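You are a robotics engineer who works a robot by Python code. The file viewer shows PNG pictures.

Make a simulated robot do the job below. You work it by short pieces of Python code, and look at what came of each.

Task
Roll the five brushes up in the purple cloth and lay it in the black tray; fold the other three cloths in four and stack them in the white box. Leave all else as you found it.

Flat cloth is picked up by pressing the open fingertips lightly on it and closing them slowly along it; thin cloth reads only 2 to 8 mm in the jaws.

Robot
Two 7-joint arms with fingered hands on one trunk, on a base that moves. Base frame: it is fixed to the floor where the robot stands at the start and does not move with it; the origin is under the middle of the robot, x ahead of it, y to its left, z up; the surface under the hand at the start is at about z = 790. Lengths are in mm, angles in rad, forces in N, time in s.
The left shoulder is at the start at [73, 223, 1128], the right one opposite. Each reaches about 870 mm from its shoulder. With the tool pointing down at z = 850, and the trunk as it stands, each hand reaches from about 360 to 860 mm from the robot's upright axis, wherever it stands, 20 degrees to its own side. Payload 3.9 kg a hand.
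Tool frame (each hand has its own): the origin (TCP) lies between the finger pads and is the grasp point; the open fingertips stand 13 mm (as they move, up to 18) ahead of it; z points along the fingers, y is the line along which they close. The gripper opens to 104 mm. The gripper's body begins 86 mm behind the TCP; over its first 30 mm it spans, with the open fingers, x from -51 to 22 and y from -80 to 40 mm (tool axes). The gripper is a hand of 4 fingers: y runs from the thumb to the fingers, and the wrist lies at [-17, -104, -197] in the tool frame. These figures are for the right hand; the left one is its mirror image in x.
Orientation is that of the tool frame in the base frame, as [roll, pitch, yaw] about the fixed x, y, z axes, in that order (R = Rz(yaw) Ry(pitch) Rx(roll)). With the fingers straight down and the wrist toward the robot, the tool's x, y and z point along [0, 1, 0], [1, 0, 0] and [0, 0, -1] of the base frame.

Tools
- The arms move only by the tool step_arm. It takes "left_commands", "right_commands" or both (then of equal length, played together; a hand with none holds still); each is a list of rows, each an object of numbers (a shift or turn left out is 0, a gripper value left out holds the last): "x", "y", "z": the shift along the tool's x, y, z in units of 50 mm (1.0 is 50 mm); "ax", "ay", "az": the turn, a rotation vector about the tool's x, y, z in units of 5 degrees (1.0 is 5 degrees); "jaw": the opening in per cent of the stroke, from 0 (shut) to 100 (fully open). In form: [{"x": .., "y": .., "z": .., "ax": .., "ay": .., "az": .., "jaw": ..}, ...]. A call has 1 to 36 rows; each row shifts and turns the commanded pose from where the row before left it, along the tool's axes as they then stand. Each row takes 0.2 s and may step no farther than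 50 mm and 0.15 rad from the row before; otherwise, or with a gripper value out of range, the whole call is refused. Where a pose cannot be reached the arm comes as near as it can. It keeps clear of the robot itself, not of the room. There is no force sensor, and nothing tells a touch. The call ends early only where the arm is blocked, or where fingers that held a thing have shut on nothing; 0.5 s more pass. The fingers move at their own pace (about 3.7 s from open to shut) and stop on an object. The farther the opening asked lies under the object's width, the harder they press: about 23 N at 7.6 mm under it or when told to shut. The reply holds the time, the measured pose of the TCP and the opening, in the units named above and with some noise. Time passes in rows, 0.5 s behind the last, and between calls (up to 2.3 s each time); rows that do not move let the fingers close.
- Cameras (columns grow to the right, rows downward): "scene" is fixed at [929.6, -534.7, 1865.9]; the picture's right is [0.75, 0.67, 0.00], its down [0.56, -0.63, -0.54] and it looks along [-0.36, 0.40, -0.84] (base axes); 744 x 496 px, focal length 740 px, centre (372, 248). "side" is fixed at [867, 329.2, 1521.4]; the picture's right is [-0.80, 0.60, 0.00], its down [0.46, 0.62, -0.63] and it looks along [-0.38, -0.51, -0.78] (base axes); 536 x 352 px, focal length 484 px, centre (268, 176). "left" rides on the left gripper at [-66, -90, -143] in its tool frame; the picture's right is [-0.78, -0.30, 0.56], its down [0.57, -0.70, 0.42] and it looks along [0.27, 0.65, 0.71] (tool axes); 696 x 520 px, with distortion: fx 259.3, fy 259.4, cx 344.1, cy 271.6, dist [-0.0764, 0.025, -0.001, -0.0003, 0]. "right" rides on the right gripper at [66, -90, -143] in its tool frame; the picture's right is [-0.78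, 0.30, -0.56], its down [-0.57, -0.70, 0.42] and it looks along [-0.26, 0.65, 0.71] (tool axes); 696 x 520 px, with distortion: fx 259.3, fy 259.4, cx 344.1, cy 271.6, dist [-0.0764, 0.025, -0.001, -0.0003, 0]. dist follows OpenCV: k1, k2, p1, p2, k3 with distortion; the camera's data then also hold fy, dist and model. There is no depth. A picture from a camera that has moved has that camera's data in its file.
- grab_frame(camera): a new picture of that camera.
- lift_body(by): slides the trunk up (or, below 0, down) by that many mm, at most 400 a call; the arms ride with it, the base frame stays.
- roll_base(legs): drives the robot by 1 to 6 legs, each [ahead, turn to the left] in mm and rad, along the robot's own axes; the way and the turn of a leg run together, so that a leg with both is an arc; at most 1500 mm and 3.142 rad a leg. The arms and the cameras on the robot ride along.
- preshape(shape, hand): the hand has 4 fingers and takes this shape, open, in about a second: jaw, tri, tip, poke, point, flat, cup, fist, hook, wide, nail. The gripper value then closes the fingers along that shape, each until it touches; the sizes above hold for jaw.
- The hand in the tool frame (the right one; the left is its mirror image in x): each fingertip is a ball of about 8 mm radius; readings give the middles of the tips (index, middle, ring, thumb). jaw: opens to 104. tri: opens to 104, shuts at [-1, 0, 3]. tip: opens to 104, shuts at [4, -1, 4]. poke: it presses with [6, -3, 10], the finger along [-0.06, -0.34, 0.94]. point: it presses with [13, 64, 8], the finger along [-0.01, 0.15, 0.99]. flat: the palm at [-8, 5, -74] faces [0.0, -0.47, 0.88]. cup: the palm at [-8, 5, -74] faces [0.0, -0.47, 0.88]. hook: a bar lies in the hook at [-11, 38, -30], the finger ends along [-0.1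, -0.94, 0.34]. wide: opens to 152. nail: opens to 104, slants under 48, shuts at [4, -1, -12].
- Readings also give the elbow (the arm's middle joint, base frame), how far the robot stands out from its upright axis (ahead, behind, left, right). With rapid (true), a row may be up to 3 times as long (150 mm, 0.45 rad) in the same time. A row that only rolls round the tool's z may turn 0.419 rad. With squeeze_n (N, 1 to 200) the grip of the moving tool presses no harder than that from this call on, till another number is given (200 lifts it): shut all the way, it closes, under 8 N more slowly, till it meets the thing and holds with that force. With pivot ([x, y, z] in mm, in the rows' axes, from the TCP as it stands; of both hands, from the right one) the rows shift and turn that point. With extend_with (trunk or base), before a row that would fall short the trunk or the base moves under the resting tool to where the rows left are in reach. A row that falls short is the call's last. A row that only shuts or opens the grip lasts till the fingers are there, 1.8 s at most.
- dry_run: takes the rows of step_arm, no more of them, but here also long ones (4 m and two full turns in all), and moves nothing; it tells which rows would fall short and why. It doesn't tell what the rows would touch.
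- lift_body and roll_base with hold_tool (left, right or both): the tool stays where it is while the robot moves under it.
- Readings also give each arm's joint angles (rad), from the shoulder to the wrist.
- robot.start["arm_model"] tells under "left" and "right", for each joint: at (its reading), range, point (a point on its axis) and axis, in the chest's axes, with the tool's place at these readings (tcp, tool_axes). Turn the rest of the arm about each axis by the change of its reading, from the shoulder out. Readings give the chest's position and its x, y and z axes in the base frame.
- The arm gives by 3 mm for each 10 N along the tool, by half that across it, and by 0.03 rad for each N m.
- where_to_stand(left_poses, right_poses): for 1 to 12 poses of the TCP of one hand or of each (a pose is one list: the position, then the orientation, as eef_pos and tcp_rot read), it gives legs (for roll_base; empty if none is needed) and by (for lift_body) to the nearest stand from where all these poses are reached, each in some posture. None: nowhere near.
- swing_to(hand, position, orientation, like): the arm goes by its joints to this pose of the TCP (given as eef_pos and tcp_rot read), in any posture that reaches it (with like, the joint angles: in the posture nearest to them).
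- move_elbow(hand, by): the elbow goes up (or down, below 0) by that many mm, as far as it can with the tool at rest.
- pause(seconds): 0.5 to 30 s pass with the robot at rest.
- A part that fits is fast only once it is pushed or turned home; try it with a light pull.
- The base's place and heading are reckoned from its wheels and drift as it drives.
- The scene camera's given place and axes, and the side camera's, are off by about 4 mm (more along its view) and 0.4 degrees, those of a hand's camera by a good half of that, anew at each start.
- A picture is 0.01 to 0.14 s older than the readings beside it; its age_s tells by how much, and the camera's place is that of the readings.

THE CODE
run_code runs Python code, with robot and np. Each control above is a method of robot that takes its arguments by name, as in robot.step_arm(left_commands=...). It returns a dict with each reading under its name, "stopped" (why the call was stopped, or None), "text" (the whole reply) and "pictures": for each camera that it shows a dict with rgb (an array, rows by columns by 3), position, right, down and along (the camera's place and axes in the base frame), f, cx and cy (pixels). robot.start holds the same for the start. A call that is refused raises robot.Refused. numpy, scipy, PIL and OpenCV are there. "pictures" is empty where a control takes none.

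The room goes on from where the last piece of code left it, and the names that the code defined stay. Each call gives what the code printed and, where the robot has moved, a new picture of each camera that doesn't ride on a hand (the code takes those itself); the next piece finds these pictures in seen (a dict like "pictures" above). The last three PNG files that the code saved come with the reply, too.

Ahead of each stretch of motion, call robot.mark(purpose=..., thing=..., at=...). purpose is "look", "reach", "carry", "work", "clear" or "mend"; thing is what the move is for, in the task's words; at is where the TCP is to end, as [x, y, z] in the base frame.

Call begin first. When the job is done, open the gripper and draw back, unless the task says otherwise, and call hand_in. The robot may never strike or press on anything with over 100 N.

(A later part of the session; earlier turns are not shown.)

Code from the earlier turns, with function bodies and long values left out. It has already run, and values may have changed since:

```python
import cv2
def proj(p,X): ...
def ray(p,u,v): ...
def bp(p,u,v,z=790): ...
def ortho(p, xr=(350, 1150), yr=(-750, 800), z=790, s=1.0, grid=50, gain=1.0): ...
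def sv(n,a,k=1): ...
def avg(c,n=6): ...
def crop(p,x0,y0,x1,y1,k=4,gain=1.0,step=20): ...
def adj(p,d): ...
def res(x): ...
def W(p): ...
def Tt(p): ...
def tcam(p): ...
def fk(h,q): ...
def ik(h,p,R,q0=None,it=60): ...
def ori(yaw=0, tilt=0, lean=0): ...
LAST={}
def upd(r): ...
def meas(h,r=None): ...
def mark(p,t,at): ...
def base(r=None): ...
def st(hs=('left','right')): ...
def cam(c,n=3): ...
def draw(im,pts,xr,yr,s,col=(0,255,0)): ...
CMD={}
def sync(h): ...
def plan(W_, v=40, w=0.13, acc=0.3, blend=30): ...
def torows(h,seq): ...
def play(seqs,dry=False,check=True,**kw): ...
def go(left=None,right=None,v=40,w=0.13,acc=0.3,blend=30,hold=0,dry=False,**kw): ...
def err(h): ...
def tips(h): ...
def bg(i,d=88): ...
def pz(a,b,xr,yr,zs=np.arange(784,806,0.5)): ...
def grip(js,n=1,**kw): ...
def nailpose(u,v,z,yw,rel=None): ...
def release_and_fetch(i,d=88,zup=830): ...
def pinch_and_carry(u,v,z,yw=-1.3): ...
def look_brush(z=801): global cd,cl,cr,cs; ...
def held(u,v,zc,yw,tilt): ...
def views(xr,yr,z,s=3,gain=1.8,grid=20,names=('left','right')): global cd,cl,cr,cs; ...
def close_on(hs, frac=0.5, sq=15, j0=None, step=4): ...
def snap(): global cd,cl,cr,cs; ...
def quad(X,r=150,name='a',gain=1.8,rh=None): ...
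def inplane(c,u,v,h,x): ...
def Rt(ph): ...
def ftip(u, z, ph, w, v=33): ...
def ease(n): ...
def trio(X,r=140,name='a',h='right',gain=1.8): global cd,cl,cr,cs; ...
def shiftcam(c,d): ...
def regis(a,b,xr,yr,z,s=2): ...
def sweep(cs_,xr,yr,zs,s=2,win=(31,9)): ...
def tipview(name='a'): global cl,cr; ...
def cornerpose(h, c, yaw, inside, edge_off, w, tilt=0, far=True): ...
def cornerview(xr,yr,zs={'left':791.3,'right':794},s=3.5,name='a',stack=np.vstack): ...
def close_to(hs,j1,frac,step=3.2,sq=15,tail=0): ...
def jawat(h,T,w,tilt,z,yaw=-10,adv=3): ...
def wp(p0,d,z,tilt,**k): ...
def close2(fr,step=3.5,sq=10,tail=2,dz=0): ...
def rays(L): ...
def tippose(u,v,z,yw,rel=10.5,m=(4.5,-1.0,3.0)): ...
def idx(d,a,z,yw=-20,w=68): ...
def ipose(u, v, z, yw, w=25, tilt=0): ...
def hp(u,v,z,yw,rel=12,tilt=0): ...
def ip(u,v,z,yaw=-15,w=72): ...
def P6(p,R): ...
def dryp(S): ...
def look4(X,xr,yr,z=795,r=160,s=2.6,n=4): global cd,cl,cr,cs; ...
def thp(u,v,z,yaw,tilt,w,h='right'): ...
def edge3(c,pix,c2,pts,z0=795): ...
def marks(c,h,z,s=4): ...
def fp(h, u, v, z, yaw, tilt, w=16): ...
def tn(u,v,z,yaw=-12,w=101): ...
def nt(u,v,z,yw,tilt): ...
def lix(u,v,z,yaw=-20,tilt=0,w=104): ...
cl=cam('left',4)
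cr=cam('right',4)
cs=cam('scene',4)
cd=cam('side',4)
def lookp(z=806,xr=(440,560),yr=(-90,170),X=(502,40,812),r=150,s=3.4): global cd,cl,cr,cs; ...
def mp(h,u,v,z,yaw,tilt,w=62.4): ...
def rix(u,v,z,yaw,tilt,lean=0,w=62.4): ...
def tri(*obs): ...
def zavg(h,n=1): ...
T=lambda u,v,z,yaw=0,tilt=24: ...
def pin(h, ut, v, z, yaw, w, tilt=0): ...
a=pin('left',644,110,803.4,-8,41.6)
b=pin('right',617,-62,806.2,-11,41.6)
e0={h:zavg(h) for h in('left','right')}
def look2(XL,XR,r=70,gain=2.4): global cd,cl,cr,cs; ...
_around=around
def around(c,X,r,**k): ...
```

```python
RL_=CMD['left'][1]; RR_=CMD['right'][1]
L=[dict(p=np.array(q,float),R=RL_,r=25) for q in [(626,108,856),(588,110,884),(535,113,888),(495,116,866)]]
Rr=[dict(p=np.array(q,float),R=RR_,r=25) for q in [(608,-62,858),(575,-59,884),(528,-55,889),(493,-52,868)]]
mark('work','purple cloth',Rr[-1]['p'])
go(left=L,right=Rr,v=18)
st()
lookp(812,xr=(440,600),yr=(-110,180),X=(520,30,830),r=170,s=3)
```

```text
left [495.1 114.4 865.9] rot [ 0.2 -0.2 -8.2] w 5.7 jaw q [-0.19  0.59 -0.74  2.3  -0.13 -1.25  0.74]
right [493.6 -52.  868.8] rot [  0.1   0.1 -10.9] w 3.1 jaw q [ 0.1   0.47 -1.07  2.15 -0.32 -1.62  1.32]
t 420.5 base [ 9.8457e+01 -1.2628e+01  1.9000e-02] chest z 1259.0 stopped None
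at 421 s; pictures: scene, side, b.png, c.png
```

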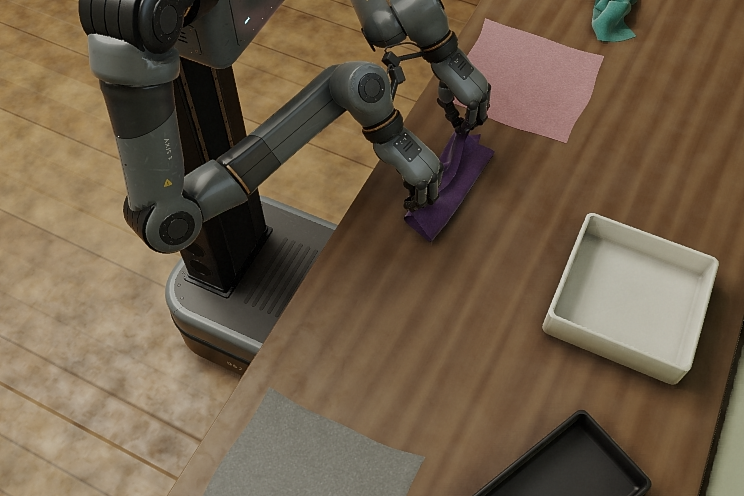

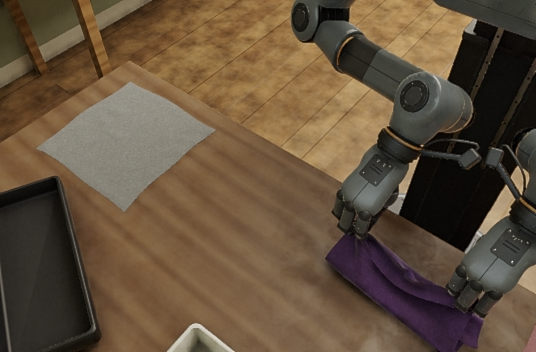

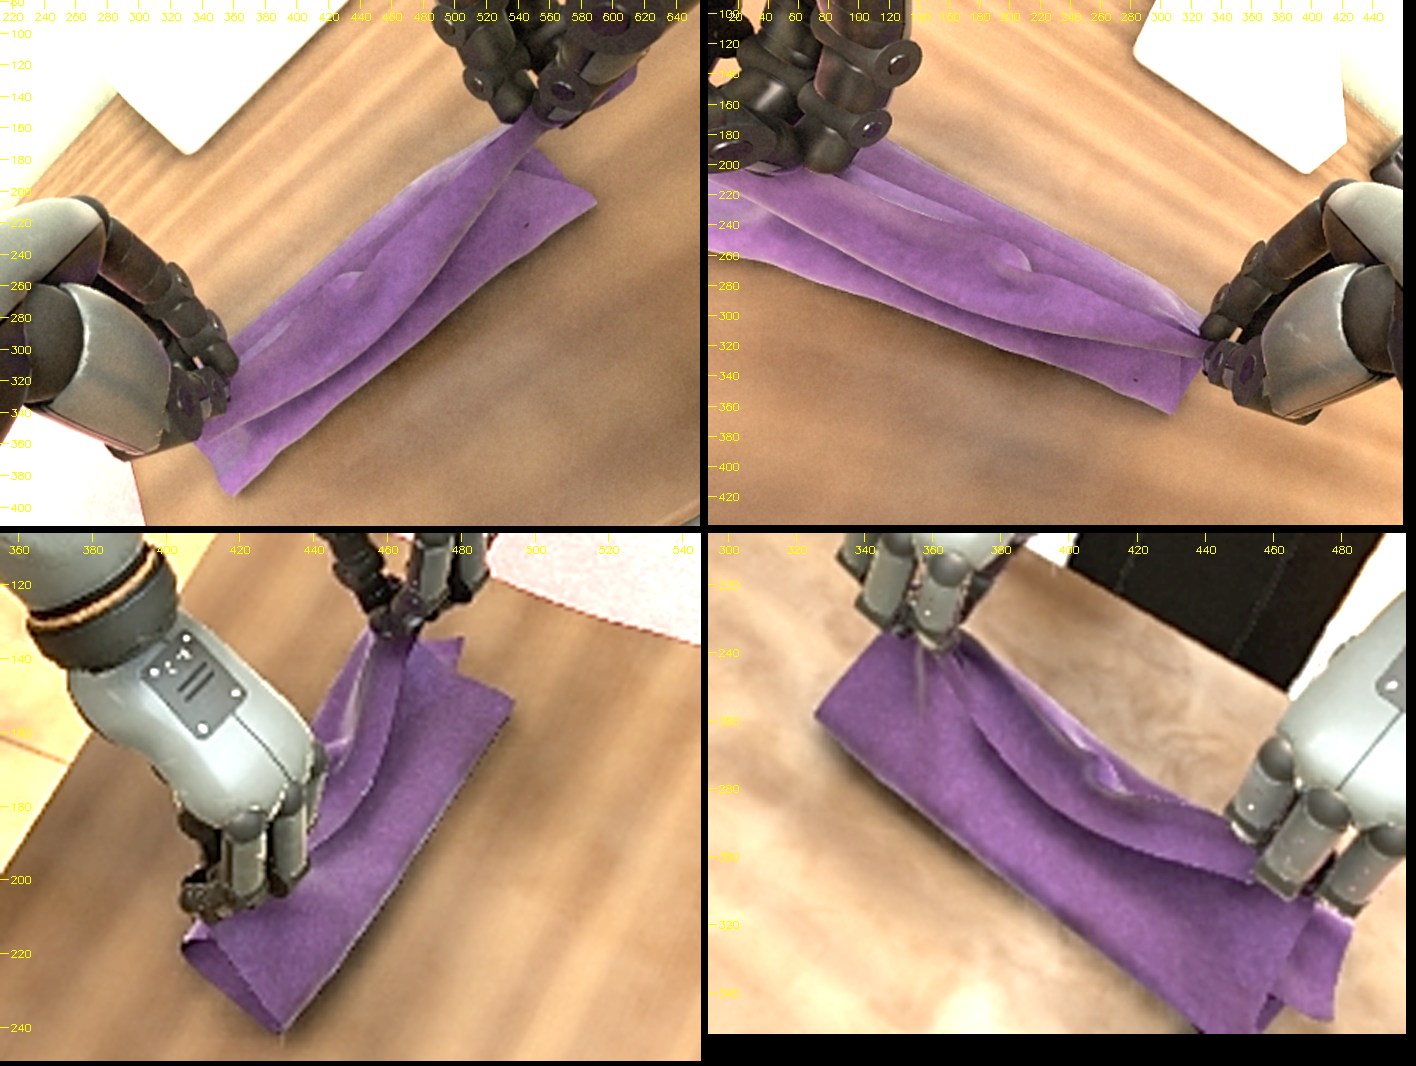

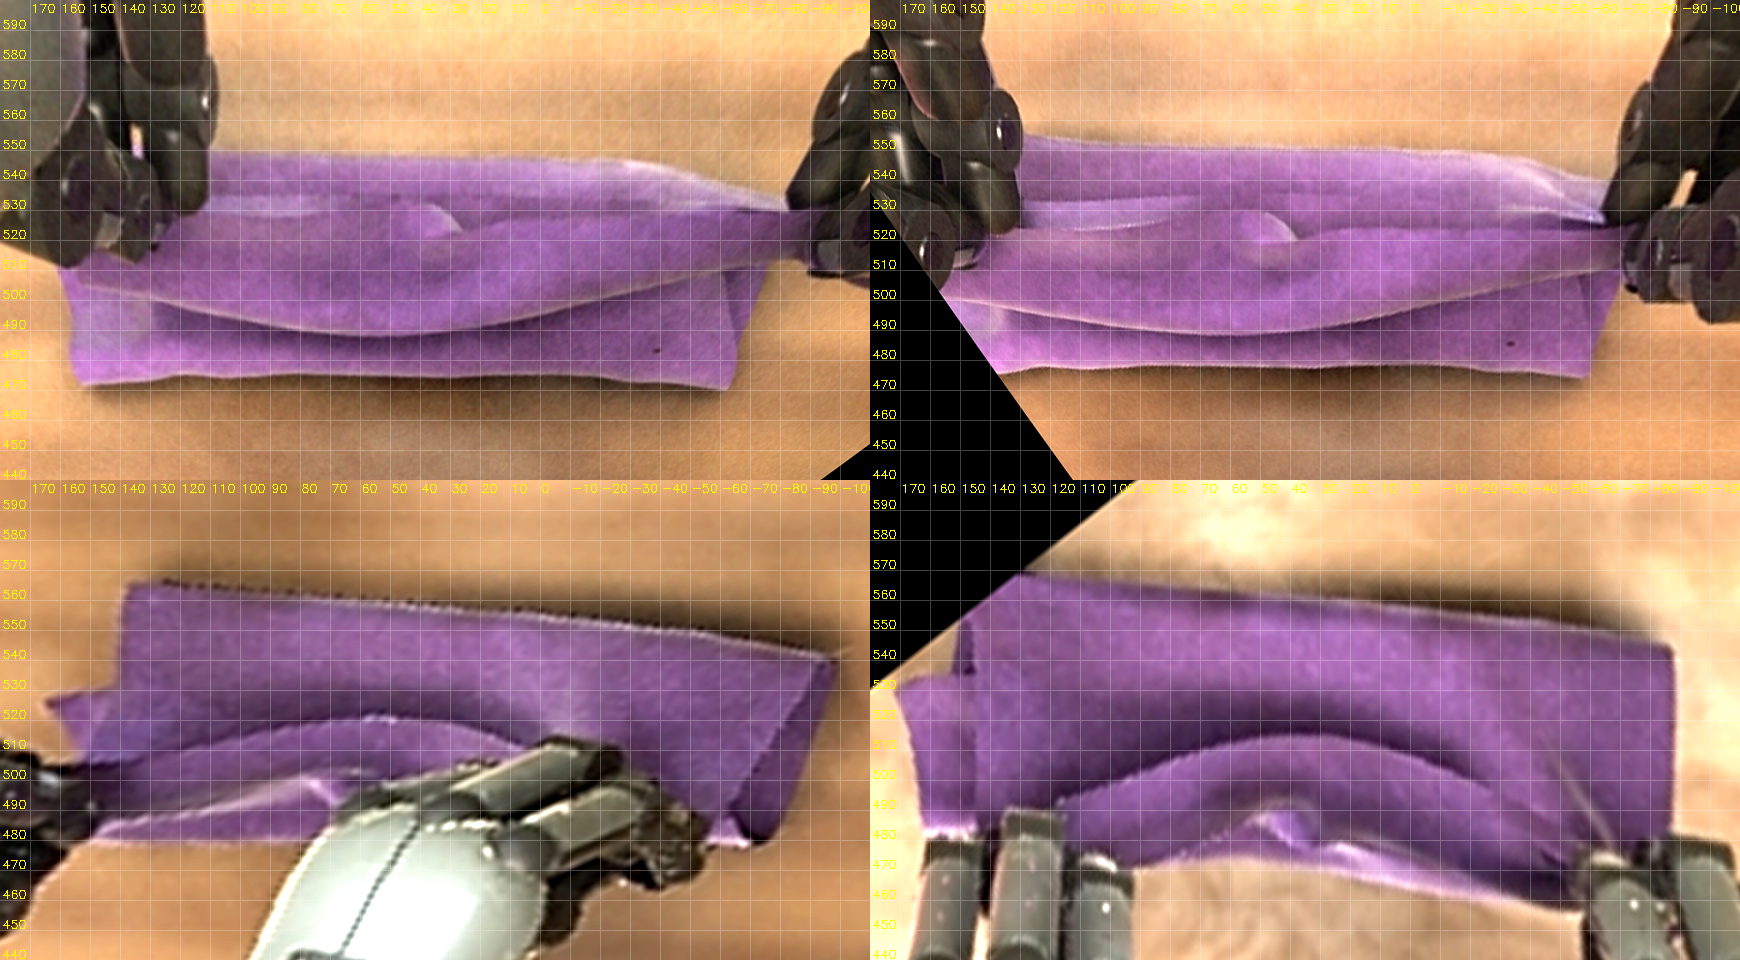

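```python
L=[dict(p=np.array(q,float),R=RL_,r=20) for q in [(470,117,848),(458,117,820)]]
Rr=[dict(p=np.array(q,float),R=RR_,r=20) for q in [(474,-53,851),(464,-53,826)]]
mark('work','purple cloth',Rr[-1]['p'])
go(left=L,right=Rr,v=10)
st()
lookp(812,xr=(430,590),yr=(-110,180),X=(490,30,815),r=150,s=3)
```

```text
left [458.  115.8 820.2] rot [ 0.2 -0.1 -8.2] w 5.7 jaw q [-0.32  0.62 -0.79  2.24 -0.26 -1.09  0.81]
right [464.7 -53.2 827. ] rot [  0.1   0.1 -10.9] w 3.1 jaw q [ 0.03  0.52 -1.14  2.1  -0.4  -1.53  1.42]
t 422.8 base [ 9.8457e+01 -1.2628e+01  1.9000e-02] chest z 1258.6 stopped None
at 423 s; pictures: scene, side, b.png, c.png
```

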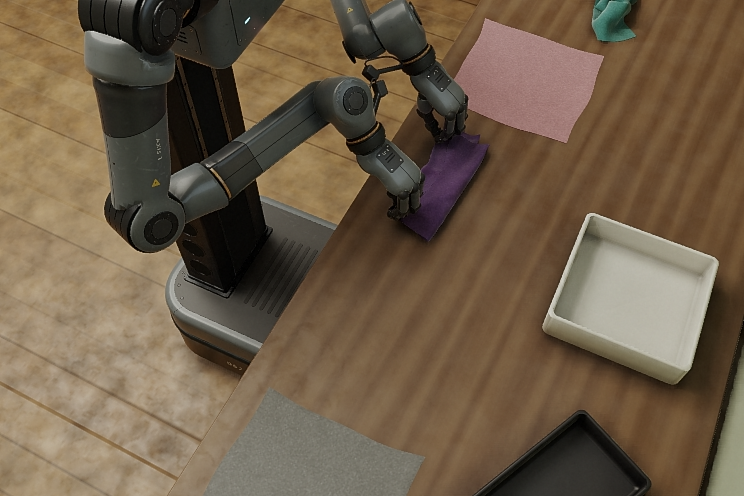

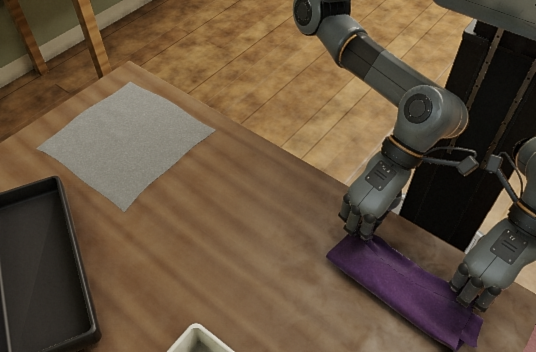

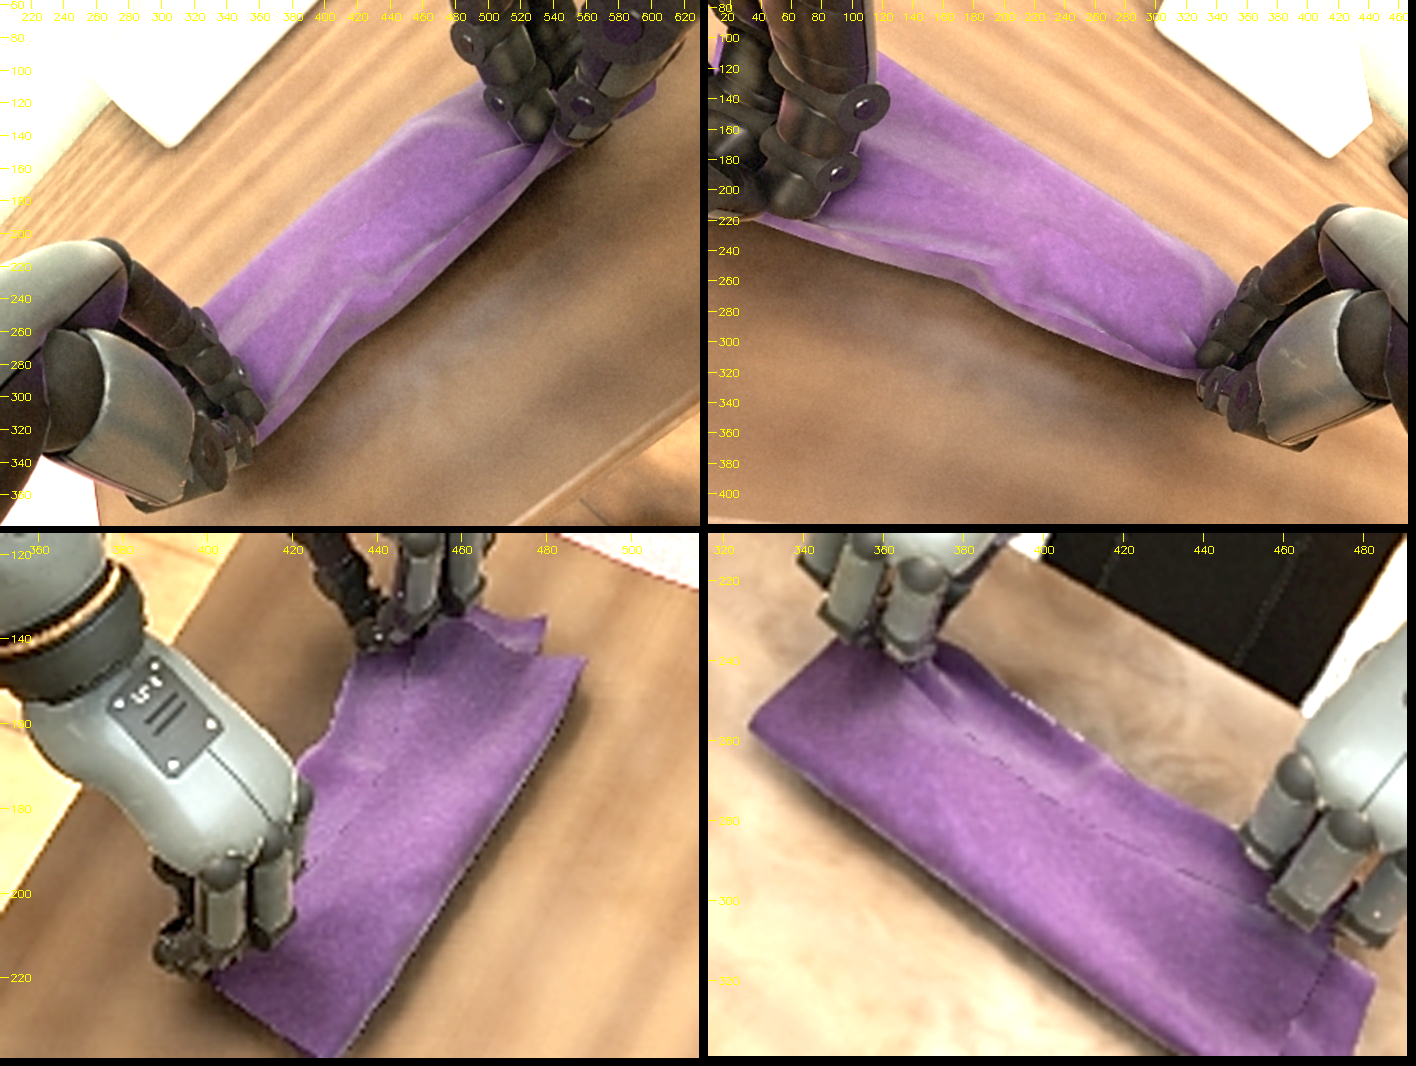

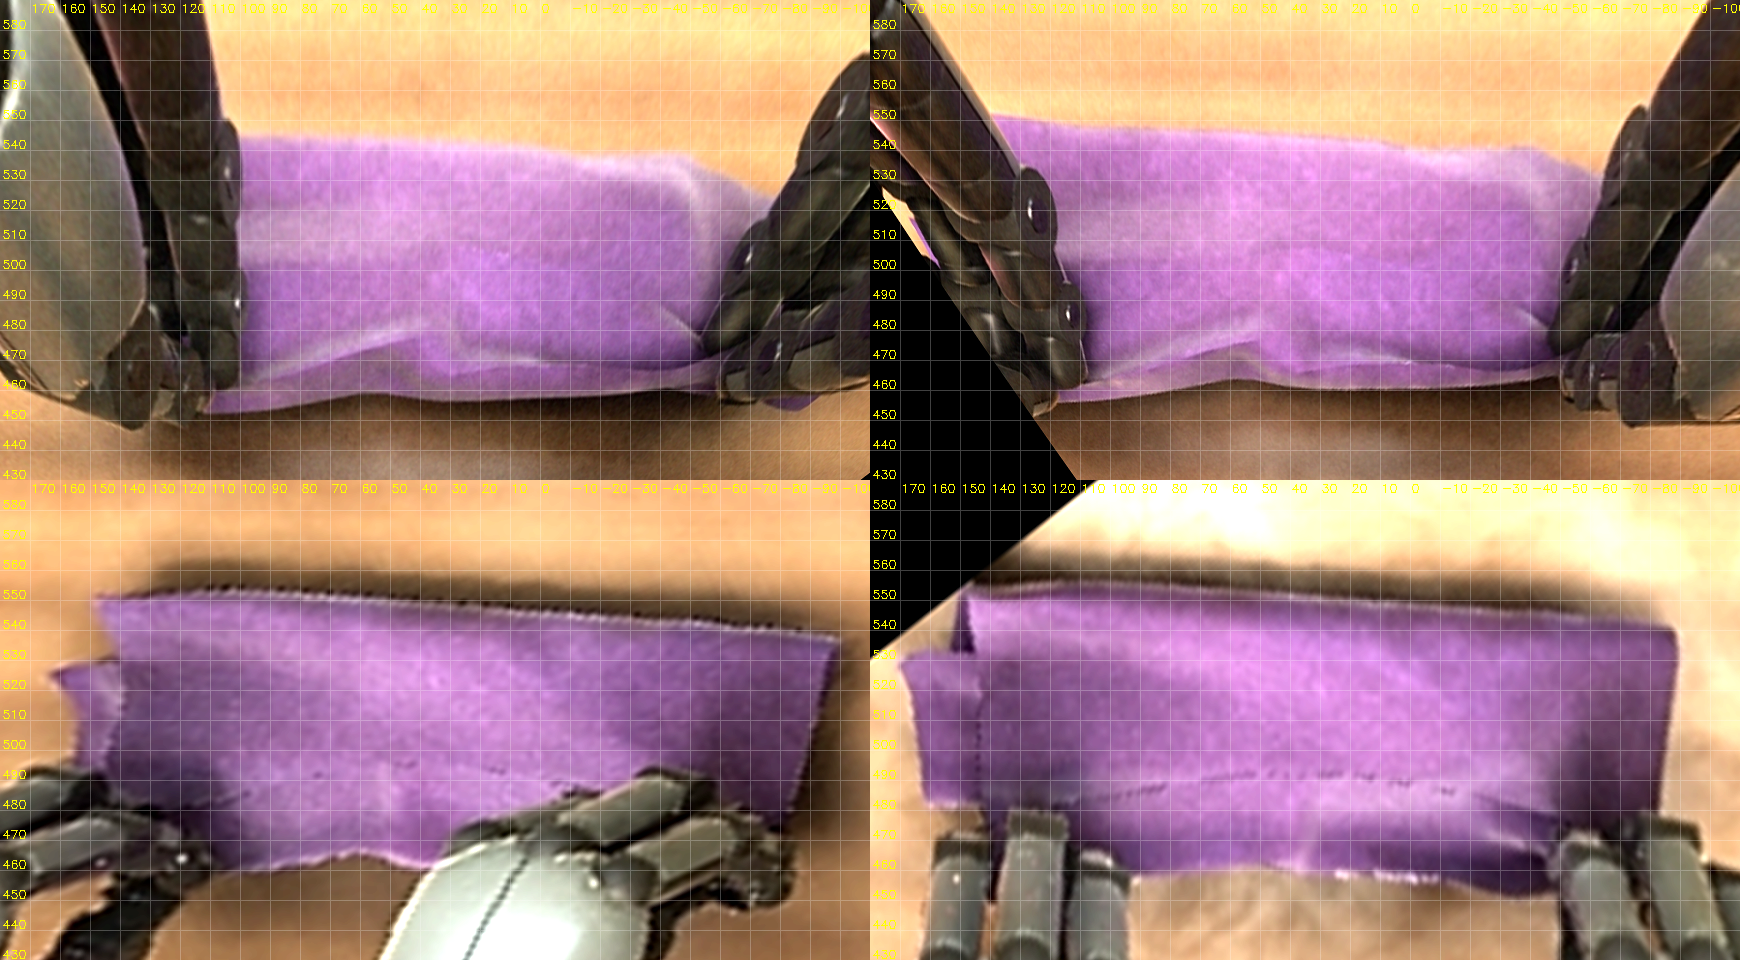

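```python
pR,RR=CMD['right']
d=RR[:,1]
mark('work','purple cloth',[478,-30,845])
play({'right':[(pR-d*6+[0,0,-2],RR,14),(pR-d*13+[0,0,-3],RR,26),(pR-d*19+[0,0,-3],RR,36)]},squeeze_n=12)
go(right=[dict(p=pR-d*24+[0,0,18],R=ori(-4,-4),jaw=50,r=12),dict(p=np.array([476,-32,848.]),R=ori(8,-8),jaw=60)],v=18)
st()
lookp(812,xr=(430,590),yr=(-110,180),X=(480,0,815),r=110,s=3)
```

```text
left [458.3 115.9 820.4] rot [ 0.2 -0.1 -8.2] w 5.7 jaw q [-0.32  0.62 -0.79  2.24 -0.26 -1.09  0.81]
right [476.8 -31.8 849.1] rot [0.  7.9 8.1] w 60.9 jaw q [ 0.16  0.55 -1.08  2.17 -0.06 -1.5   1.09]
t 425.9 base [ 9.8361e+01 -1.2601e+01  1.9000e-02] chest z 1258.7 stopped None
at 426 s; pictures: scene, side, b.png, c.png
```

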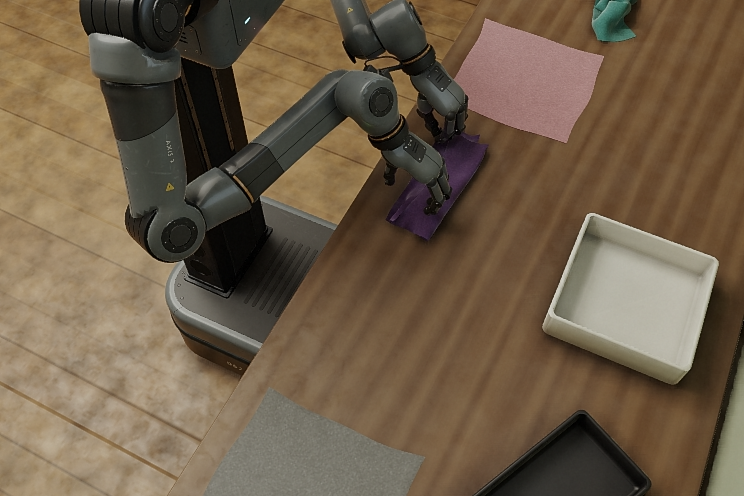

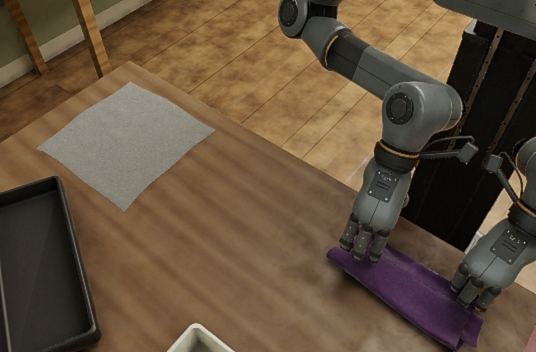

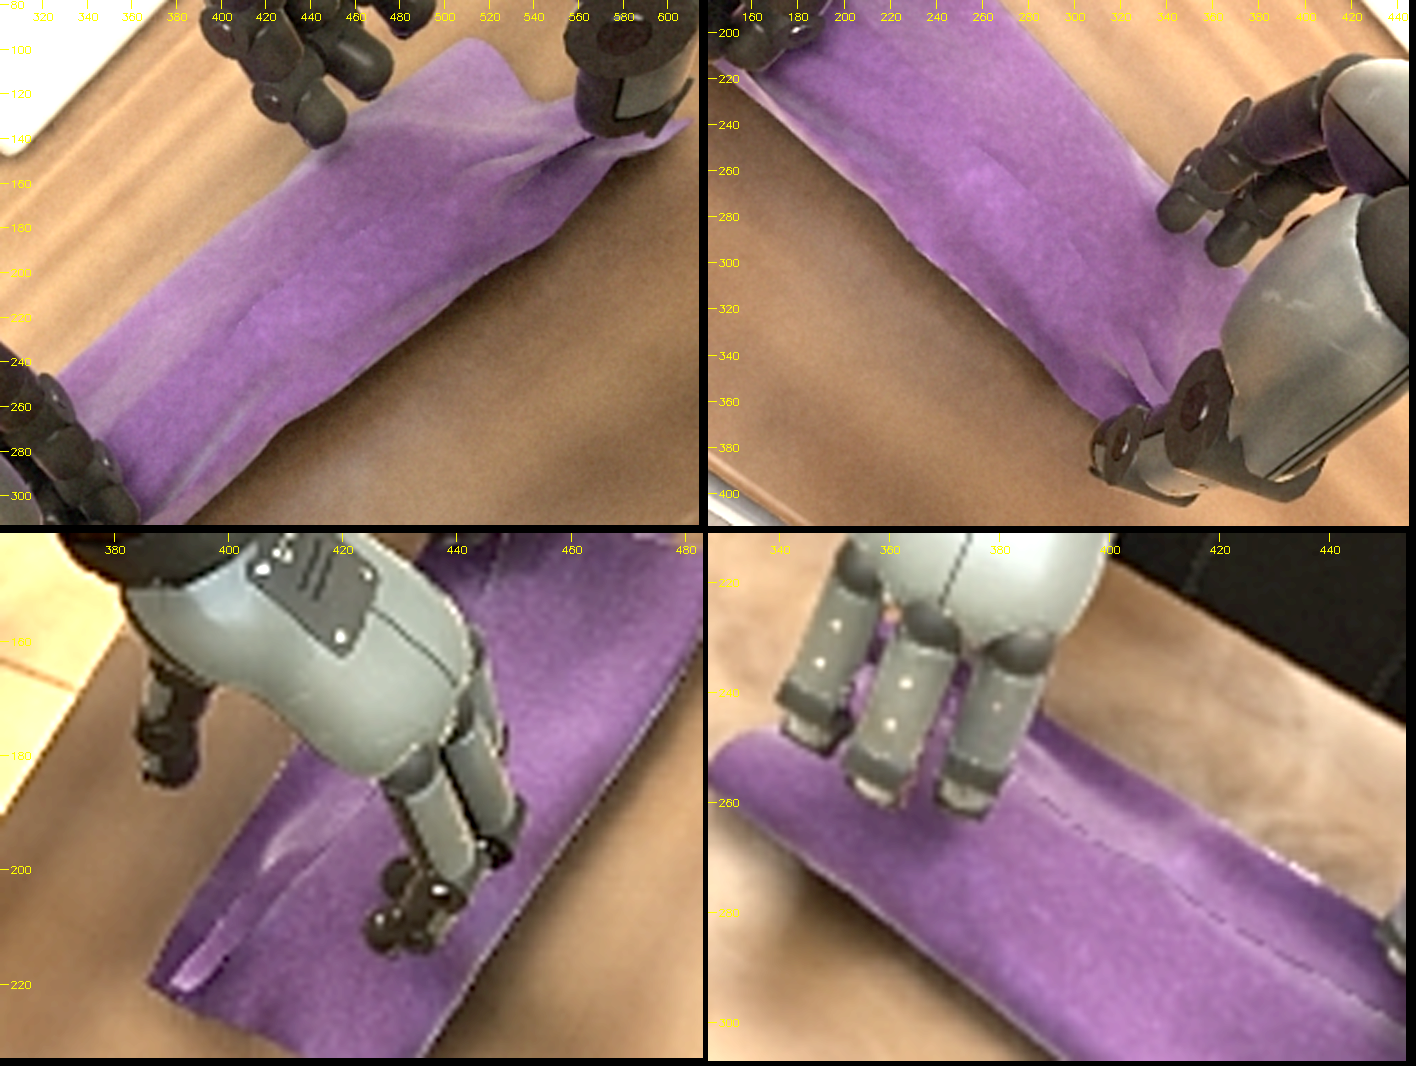

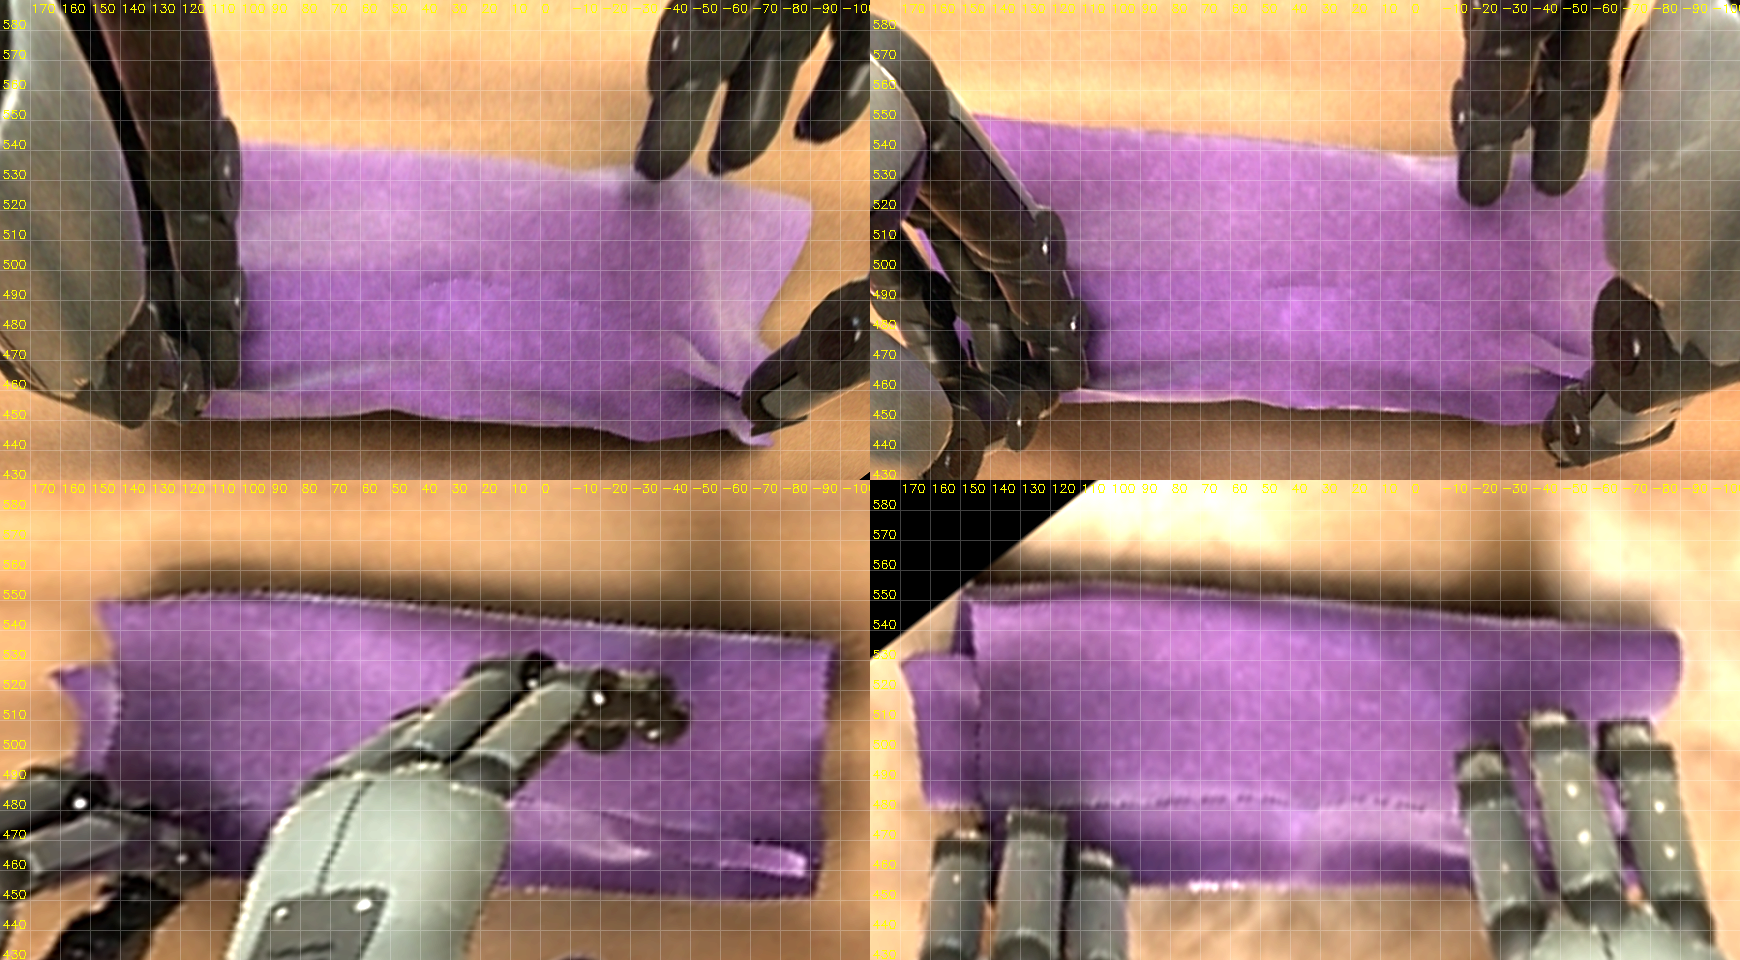

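```python
def enh(a):
    g=a.astype(np.float32); b=cv2.GaussianBlur(g,(0,0),12); return np.clip(128+(g-b)*5,0,255).astype(np.uint8)
cl=cam('left',10); cr=cam('right',10); cd=cam('side',10); cs=cam('scene',10)
o=lambda c,z:enh(ortho(c,(440,560),(-100,140),z,3.6,gain=2.2,grid=20))
sv('a',np.vstack([np.hstack([o(cl,812),o(cr,812)]),np.hstack([o(cs,812),o(cd,812)])]))
print([np.round(c['position']) for c in (cl,cr,cs,cd)])
```

```text
[array([359.,  62., 962.]), array([ 398.,   24., 1003.]), array([ 756., -762., 1867.]), array([ 920.,   86., 1520.])]
at 426 s; pictures: a.png
```

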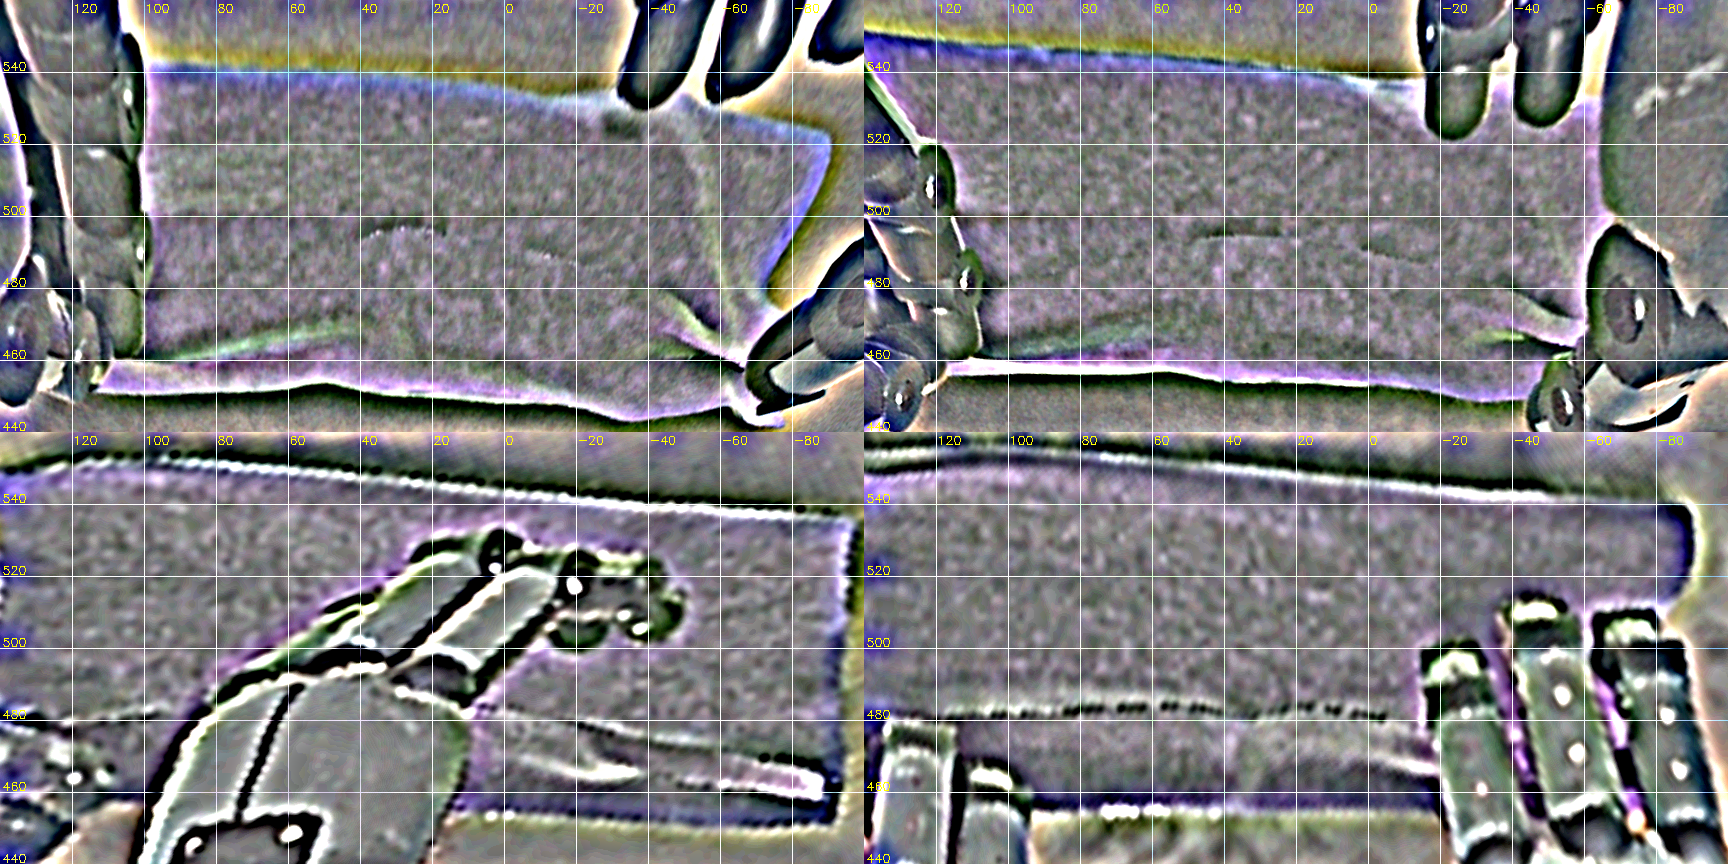

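```python
pL,RL=CMD['left']; d=RL[:,1].copy()
mark('work','purple cloth',[470,70,848])
q=np.array([455,117,805.5])
go(left=[dict(p=q,R=RL)],v=10)
play({'left':[(q-d*6,RL,14),(q-d*14+[0,0,-1],RL,26),(q-d*24+[0,0,-1.3],RL,38),(q-d*33+[0,0,-1.3],RL,42),(q-d*41+[0,0,-1.3],RL,42),(q-d*49+[0,0,-1.3],RL,42)]})
go(left=[dict(p=q-d*58+[0,0,14],R=RL,jaw=50,r=10),dict(p=np.array([415,100,852.]),R=ori(-6,-6),jaw=60),dict(p=np.array([468,68,852.]),R=ori(-4,-12),jaw=60)],
   right=[dict(p=CMD['right'][0]+[0,-20,4],R=CMD['right'][1],r=10),dict(p=np.array([474,-100,858.]),R=ori(10,-4)),dict(p=np.array([474,-125,858.]),R=ori(10,-4))],v=30)
st()
cl=cam('left',8); cr=cam('right',8); cd=cam('side',8); cs=cam('scene',8)
quad(np.array([475,70,810.]),r=130,name='b',gain=2.2)
o=lambda c,z:enh(ortho(c,(430,560),(-100,170),z,3.2,gain=2.2,grid=20))
sv('c',np.vstack([np.hstack([o(cl,812),o(cr,812)]),np.hstack([o(cs,812),o(cd,812)])]))
```

```text
left [467.9  66.4 852.1] rot [ 0.  12.2 -3.8] w 61.4 jaw q [-0.1   0.38 -0.82  2.21 -0.12 -1.54  0.76]
right [ 474.9 -125.6  858.7] rot [0.  3.9 9.8] w 60.9 jaw q [-0.02  0.87 -0.92  2.36 -0.03 -1.27  1.04]
t 430.3 base [ 9.8361e+01 -1.2601e+01  1.9000e-02] chest z 1258.6 stopped None
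at 430 s; pictures: scene, side, b.png, c.png
```

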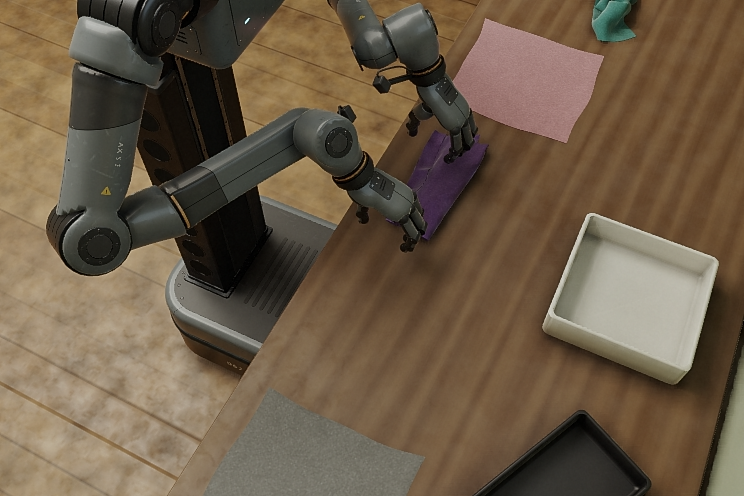

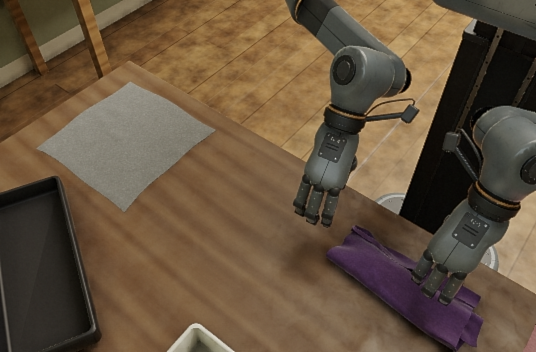

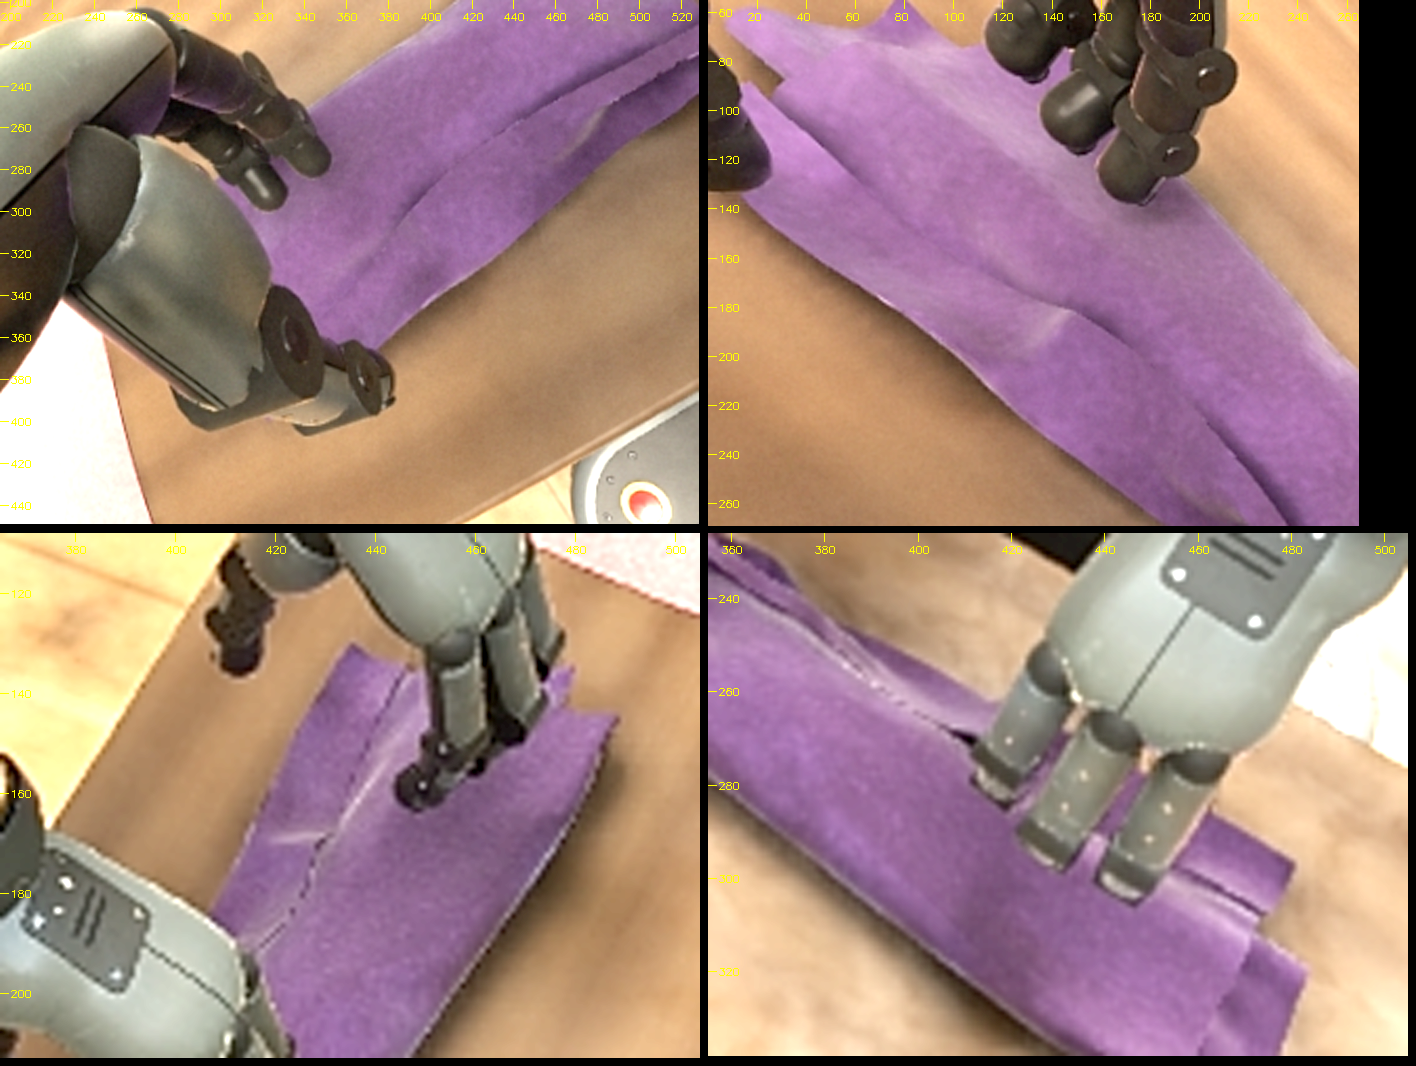

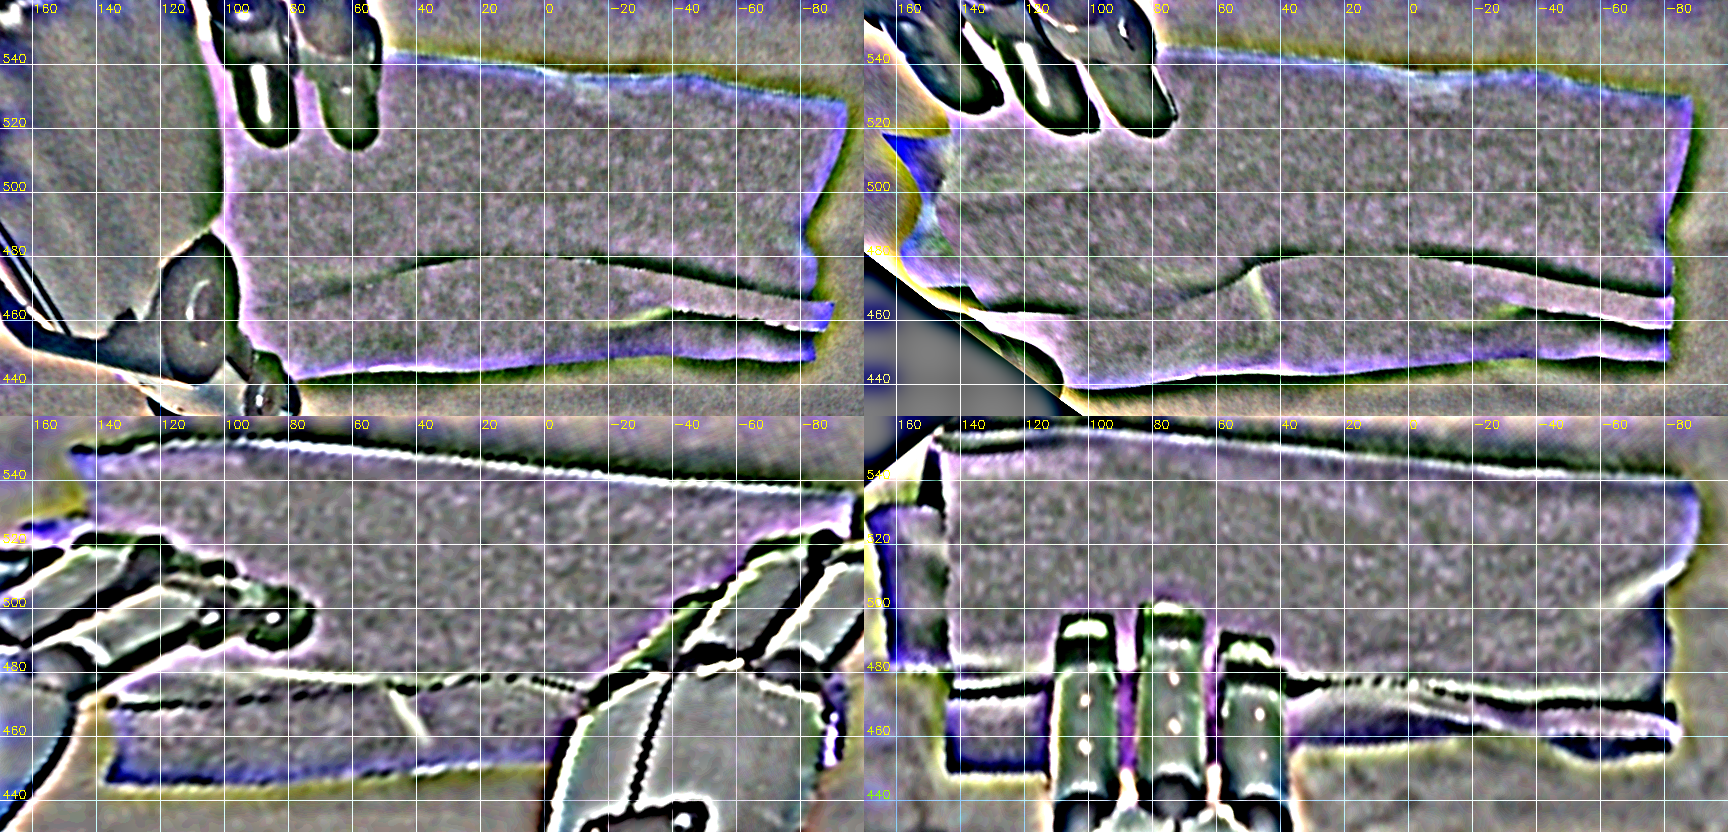

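```python
PL=[(489,836,15,8),(488,818,6,3),(476,816.5,5,4),(464,813,6,5),(450,807,7,5),(436,803.5,8,5),(416,803.3,8,5)]
L=[dict(**mp('left',u+1,12,z-3.3,-2,-2,w=52),v=v_,r=r_,jaw=50) for u,z,v_,r_ in PL]
Rr=[dict(p=np.array([474,-175,858.]),R=CMD['right'][1])]*len(L)
mark('work','purple cloth',L[-1]['p'])
go(left=L,right=Rr,v=25)
st(); print(tips('left').round(1),zavg('left'))
lookp(800,xr=(400,560),yr=(-110,180),X=(460,30,805),r=140,s=3)
```

```text
left [383.    1.  805.7] rot [ 0.   2.  -1.9] w 52.1 jaw q [-0.3   0.41 -1.15  2.1  -0.63 -1.31  1.1 ]
right [ 474.5 -175.3  858.8] rot [-0.1  3.9  9.8] w 60.9 jaw q [-0.13  1.03 -0.8   2.4   0.05 -1.14  1.02]
t 434.7 base [ 9.8361e+01 -1.2601e+01  1.9000e-02] chest z 1258.6 stopped None
[[416.5 -10.7 800.5]
 [416.9  10.6 800.2]
 [418.1  32.6 805.5]
 [348.7   2.  803.7]] [ 0.22564471 -1.22451883  0.31597564]
at 435 s; pictures: scene, side, b.png, c.png
```

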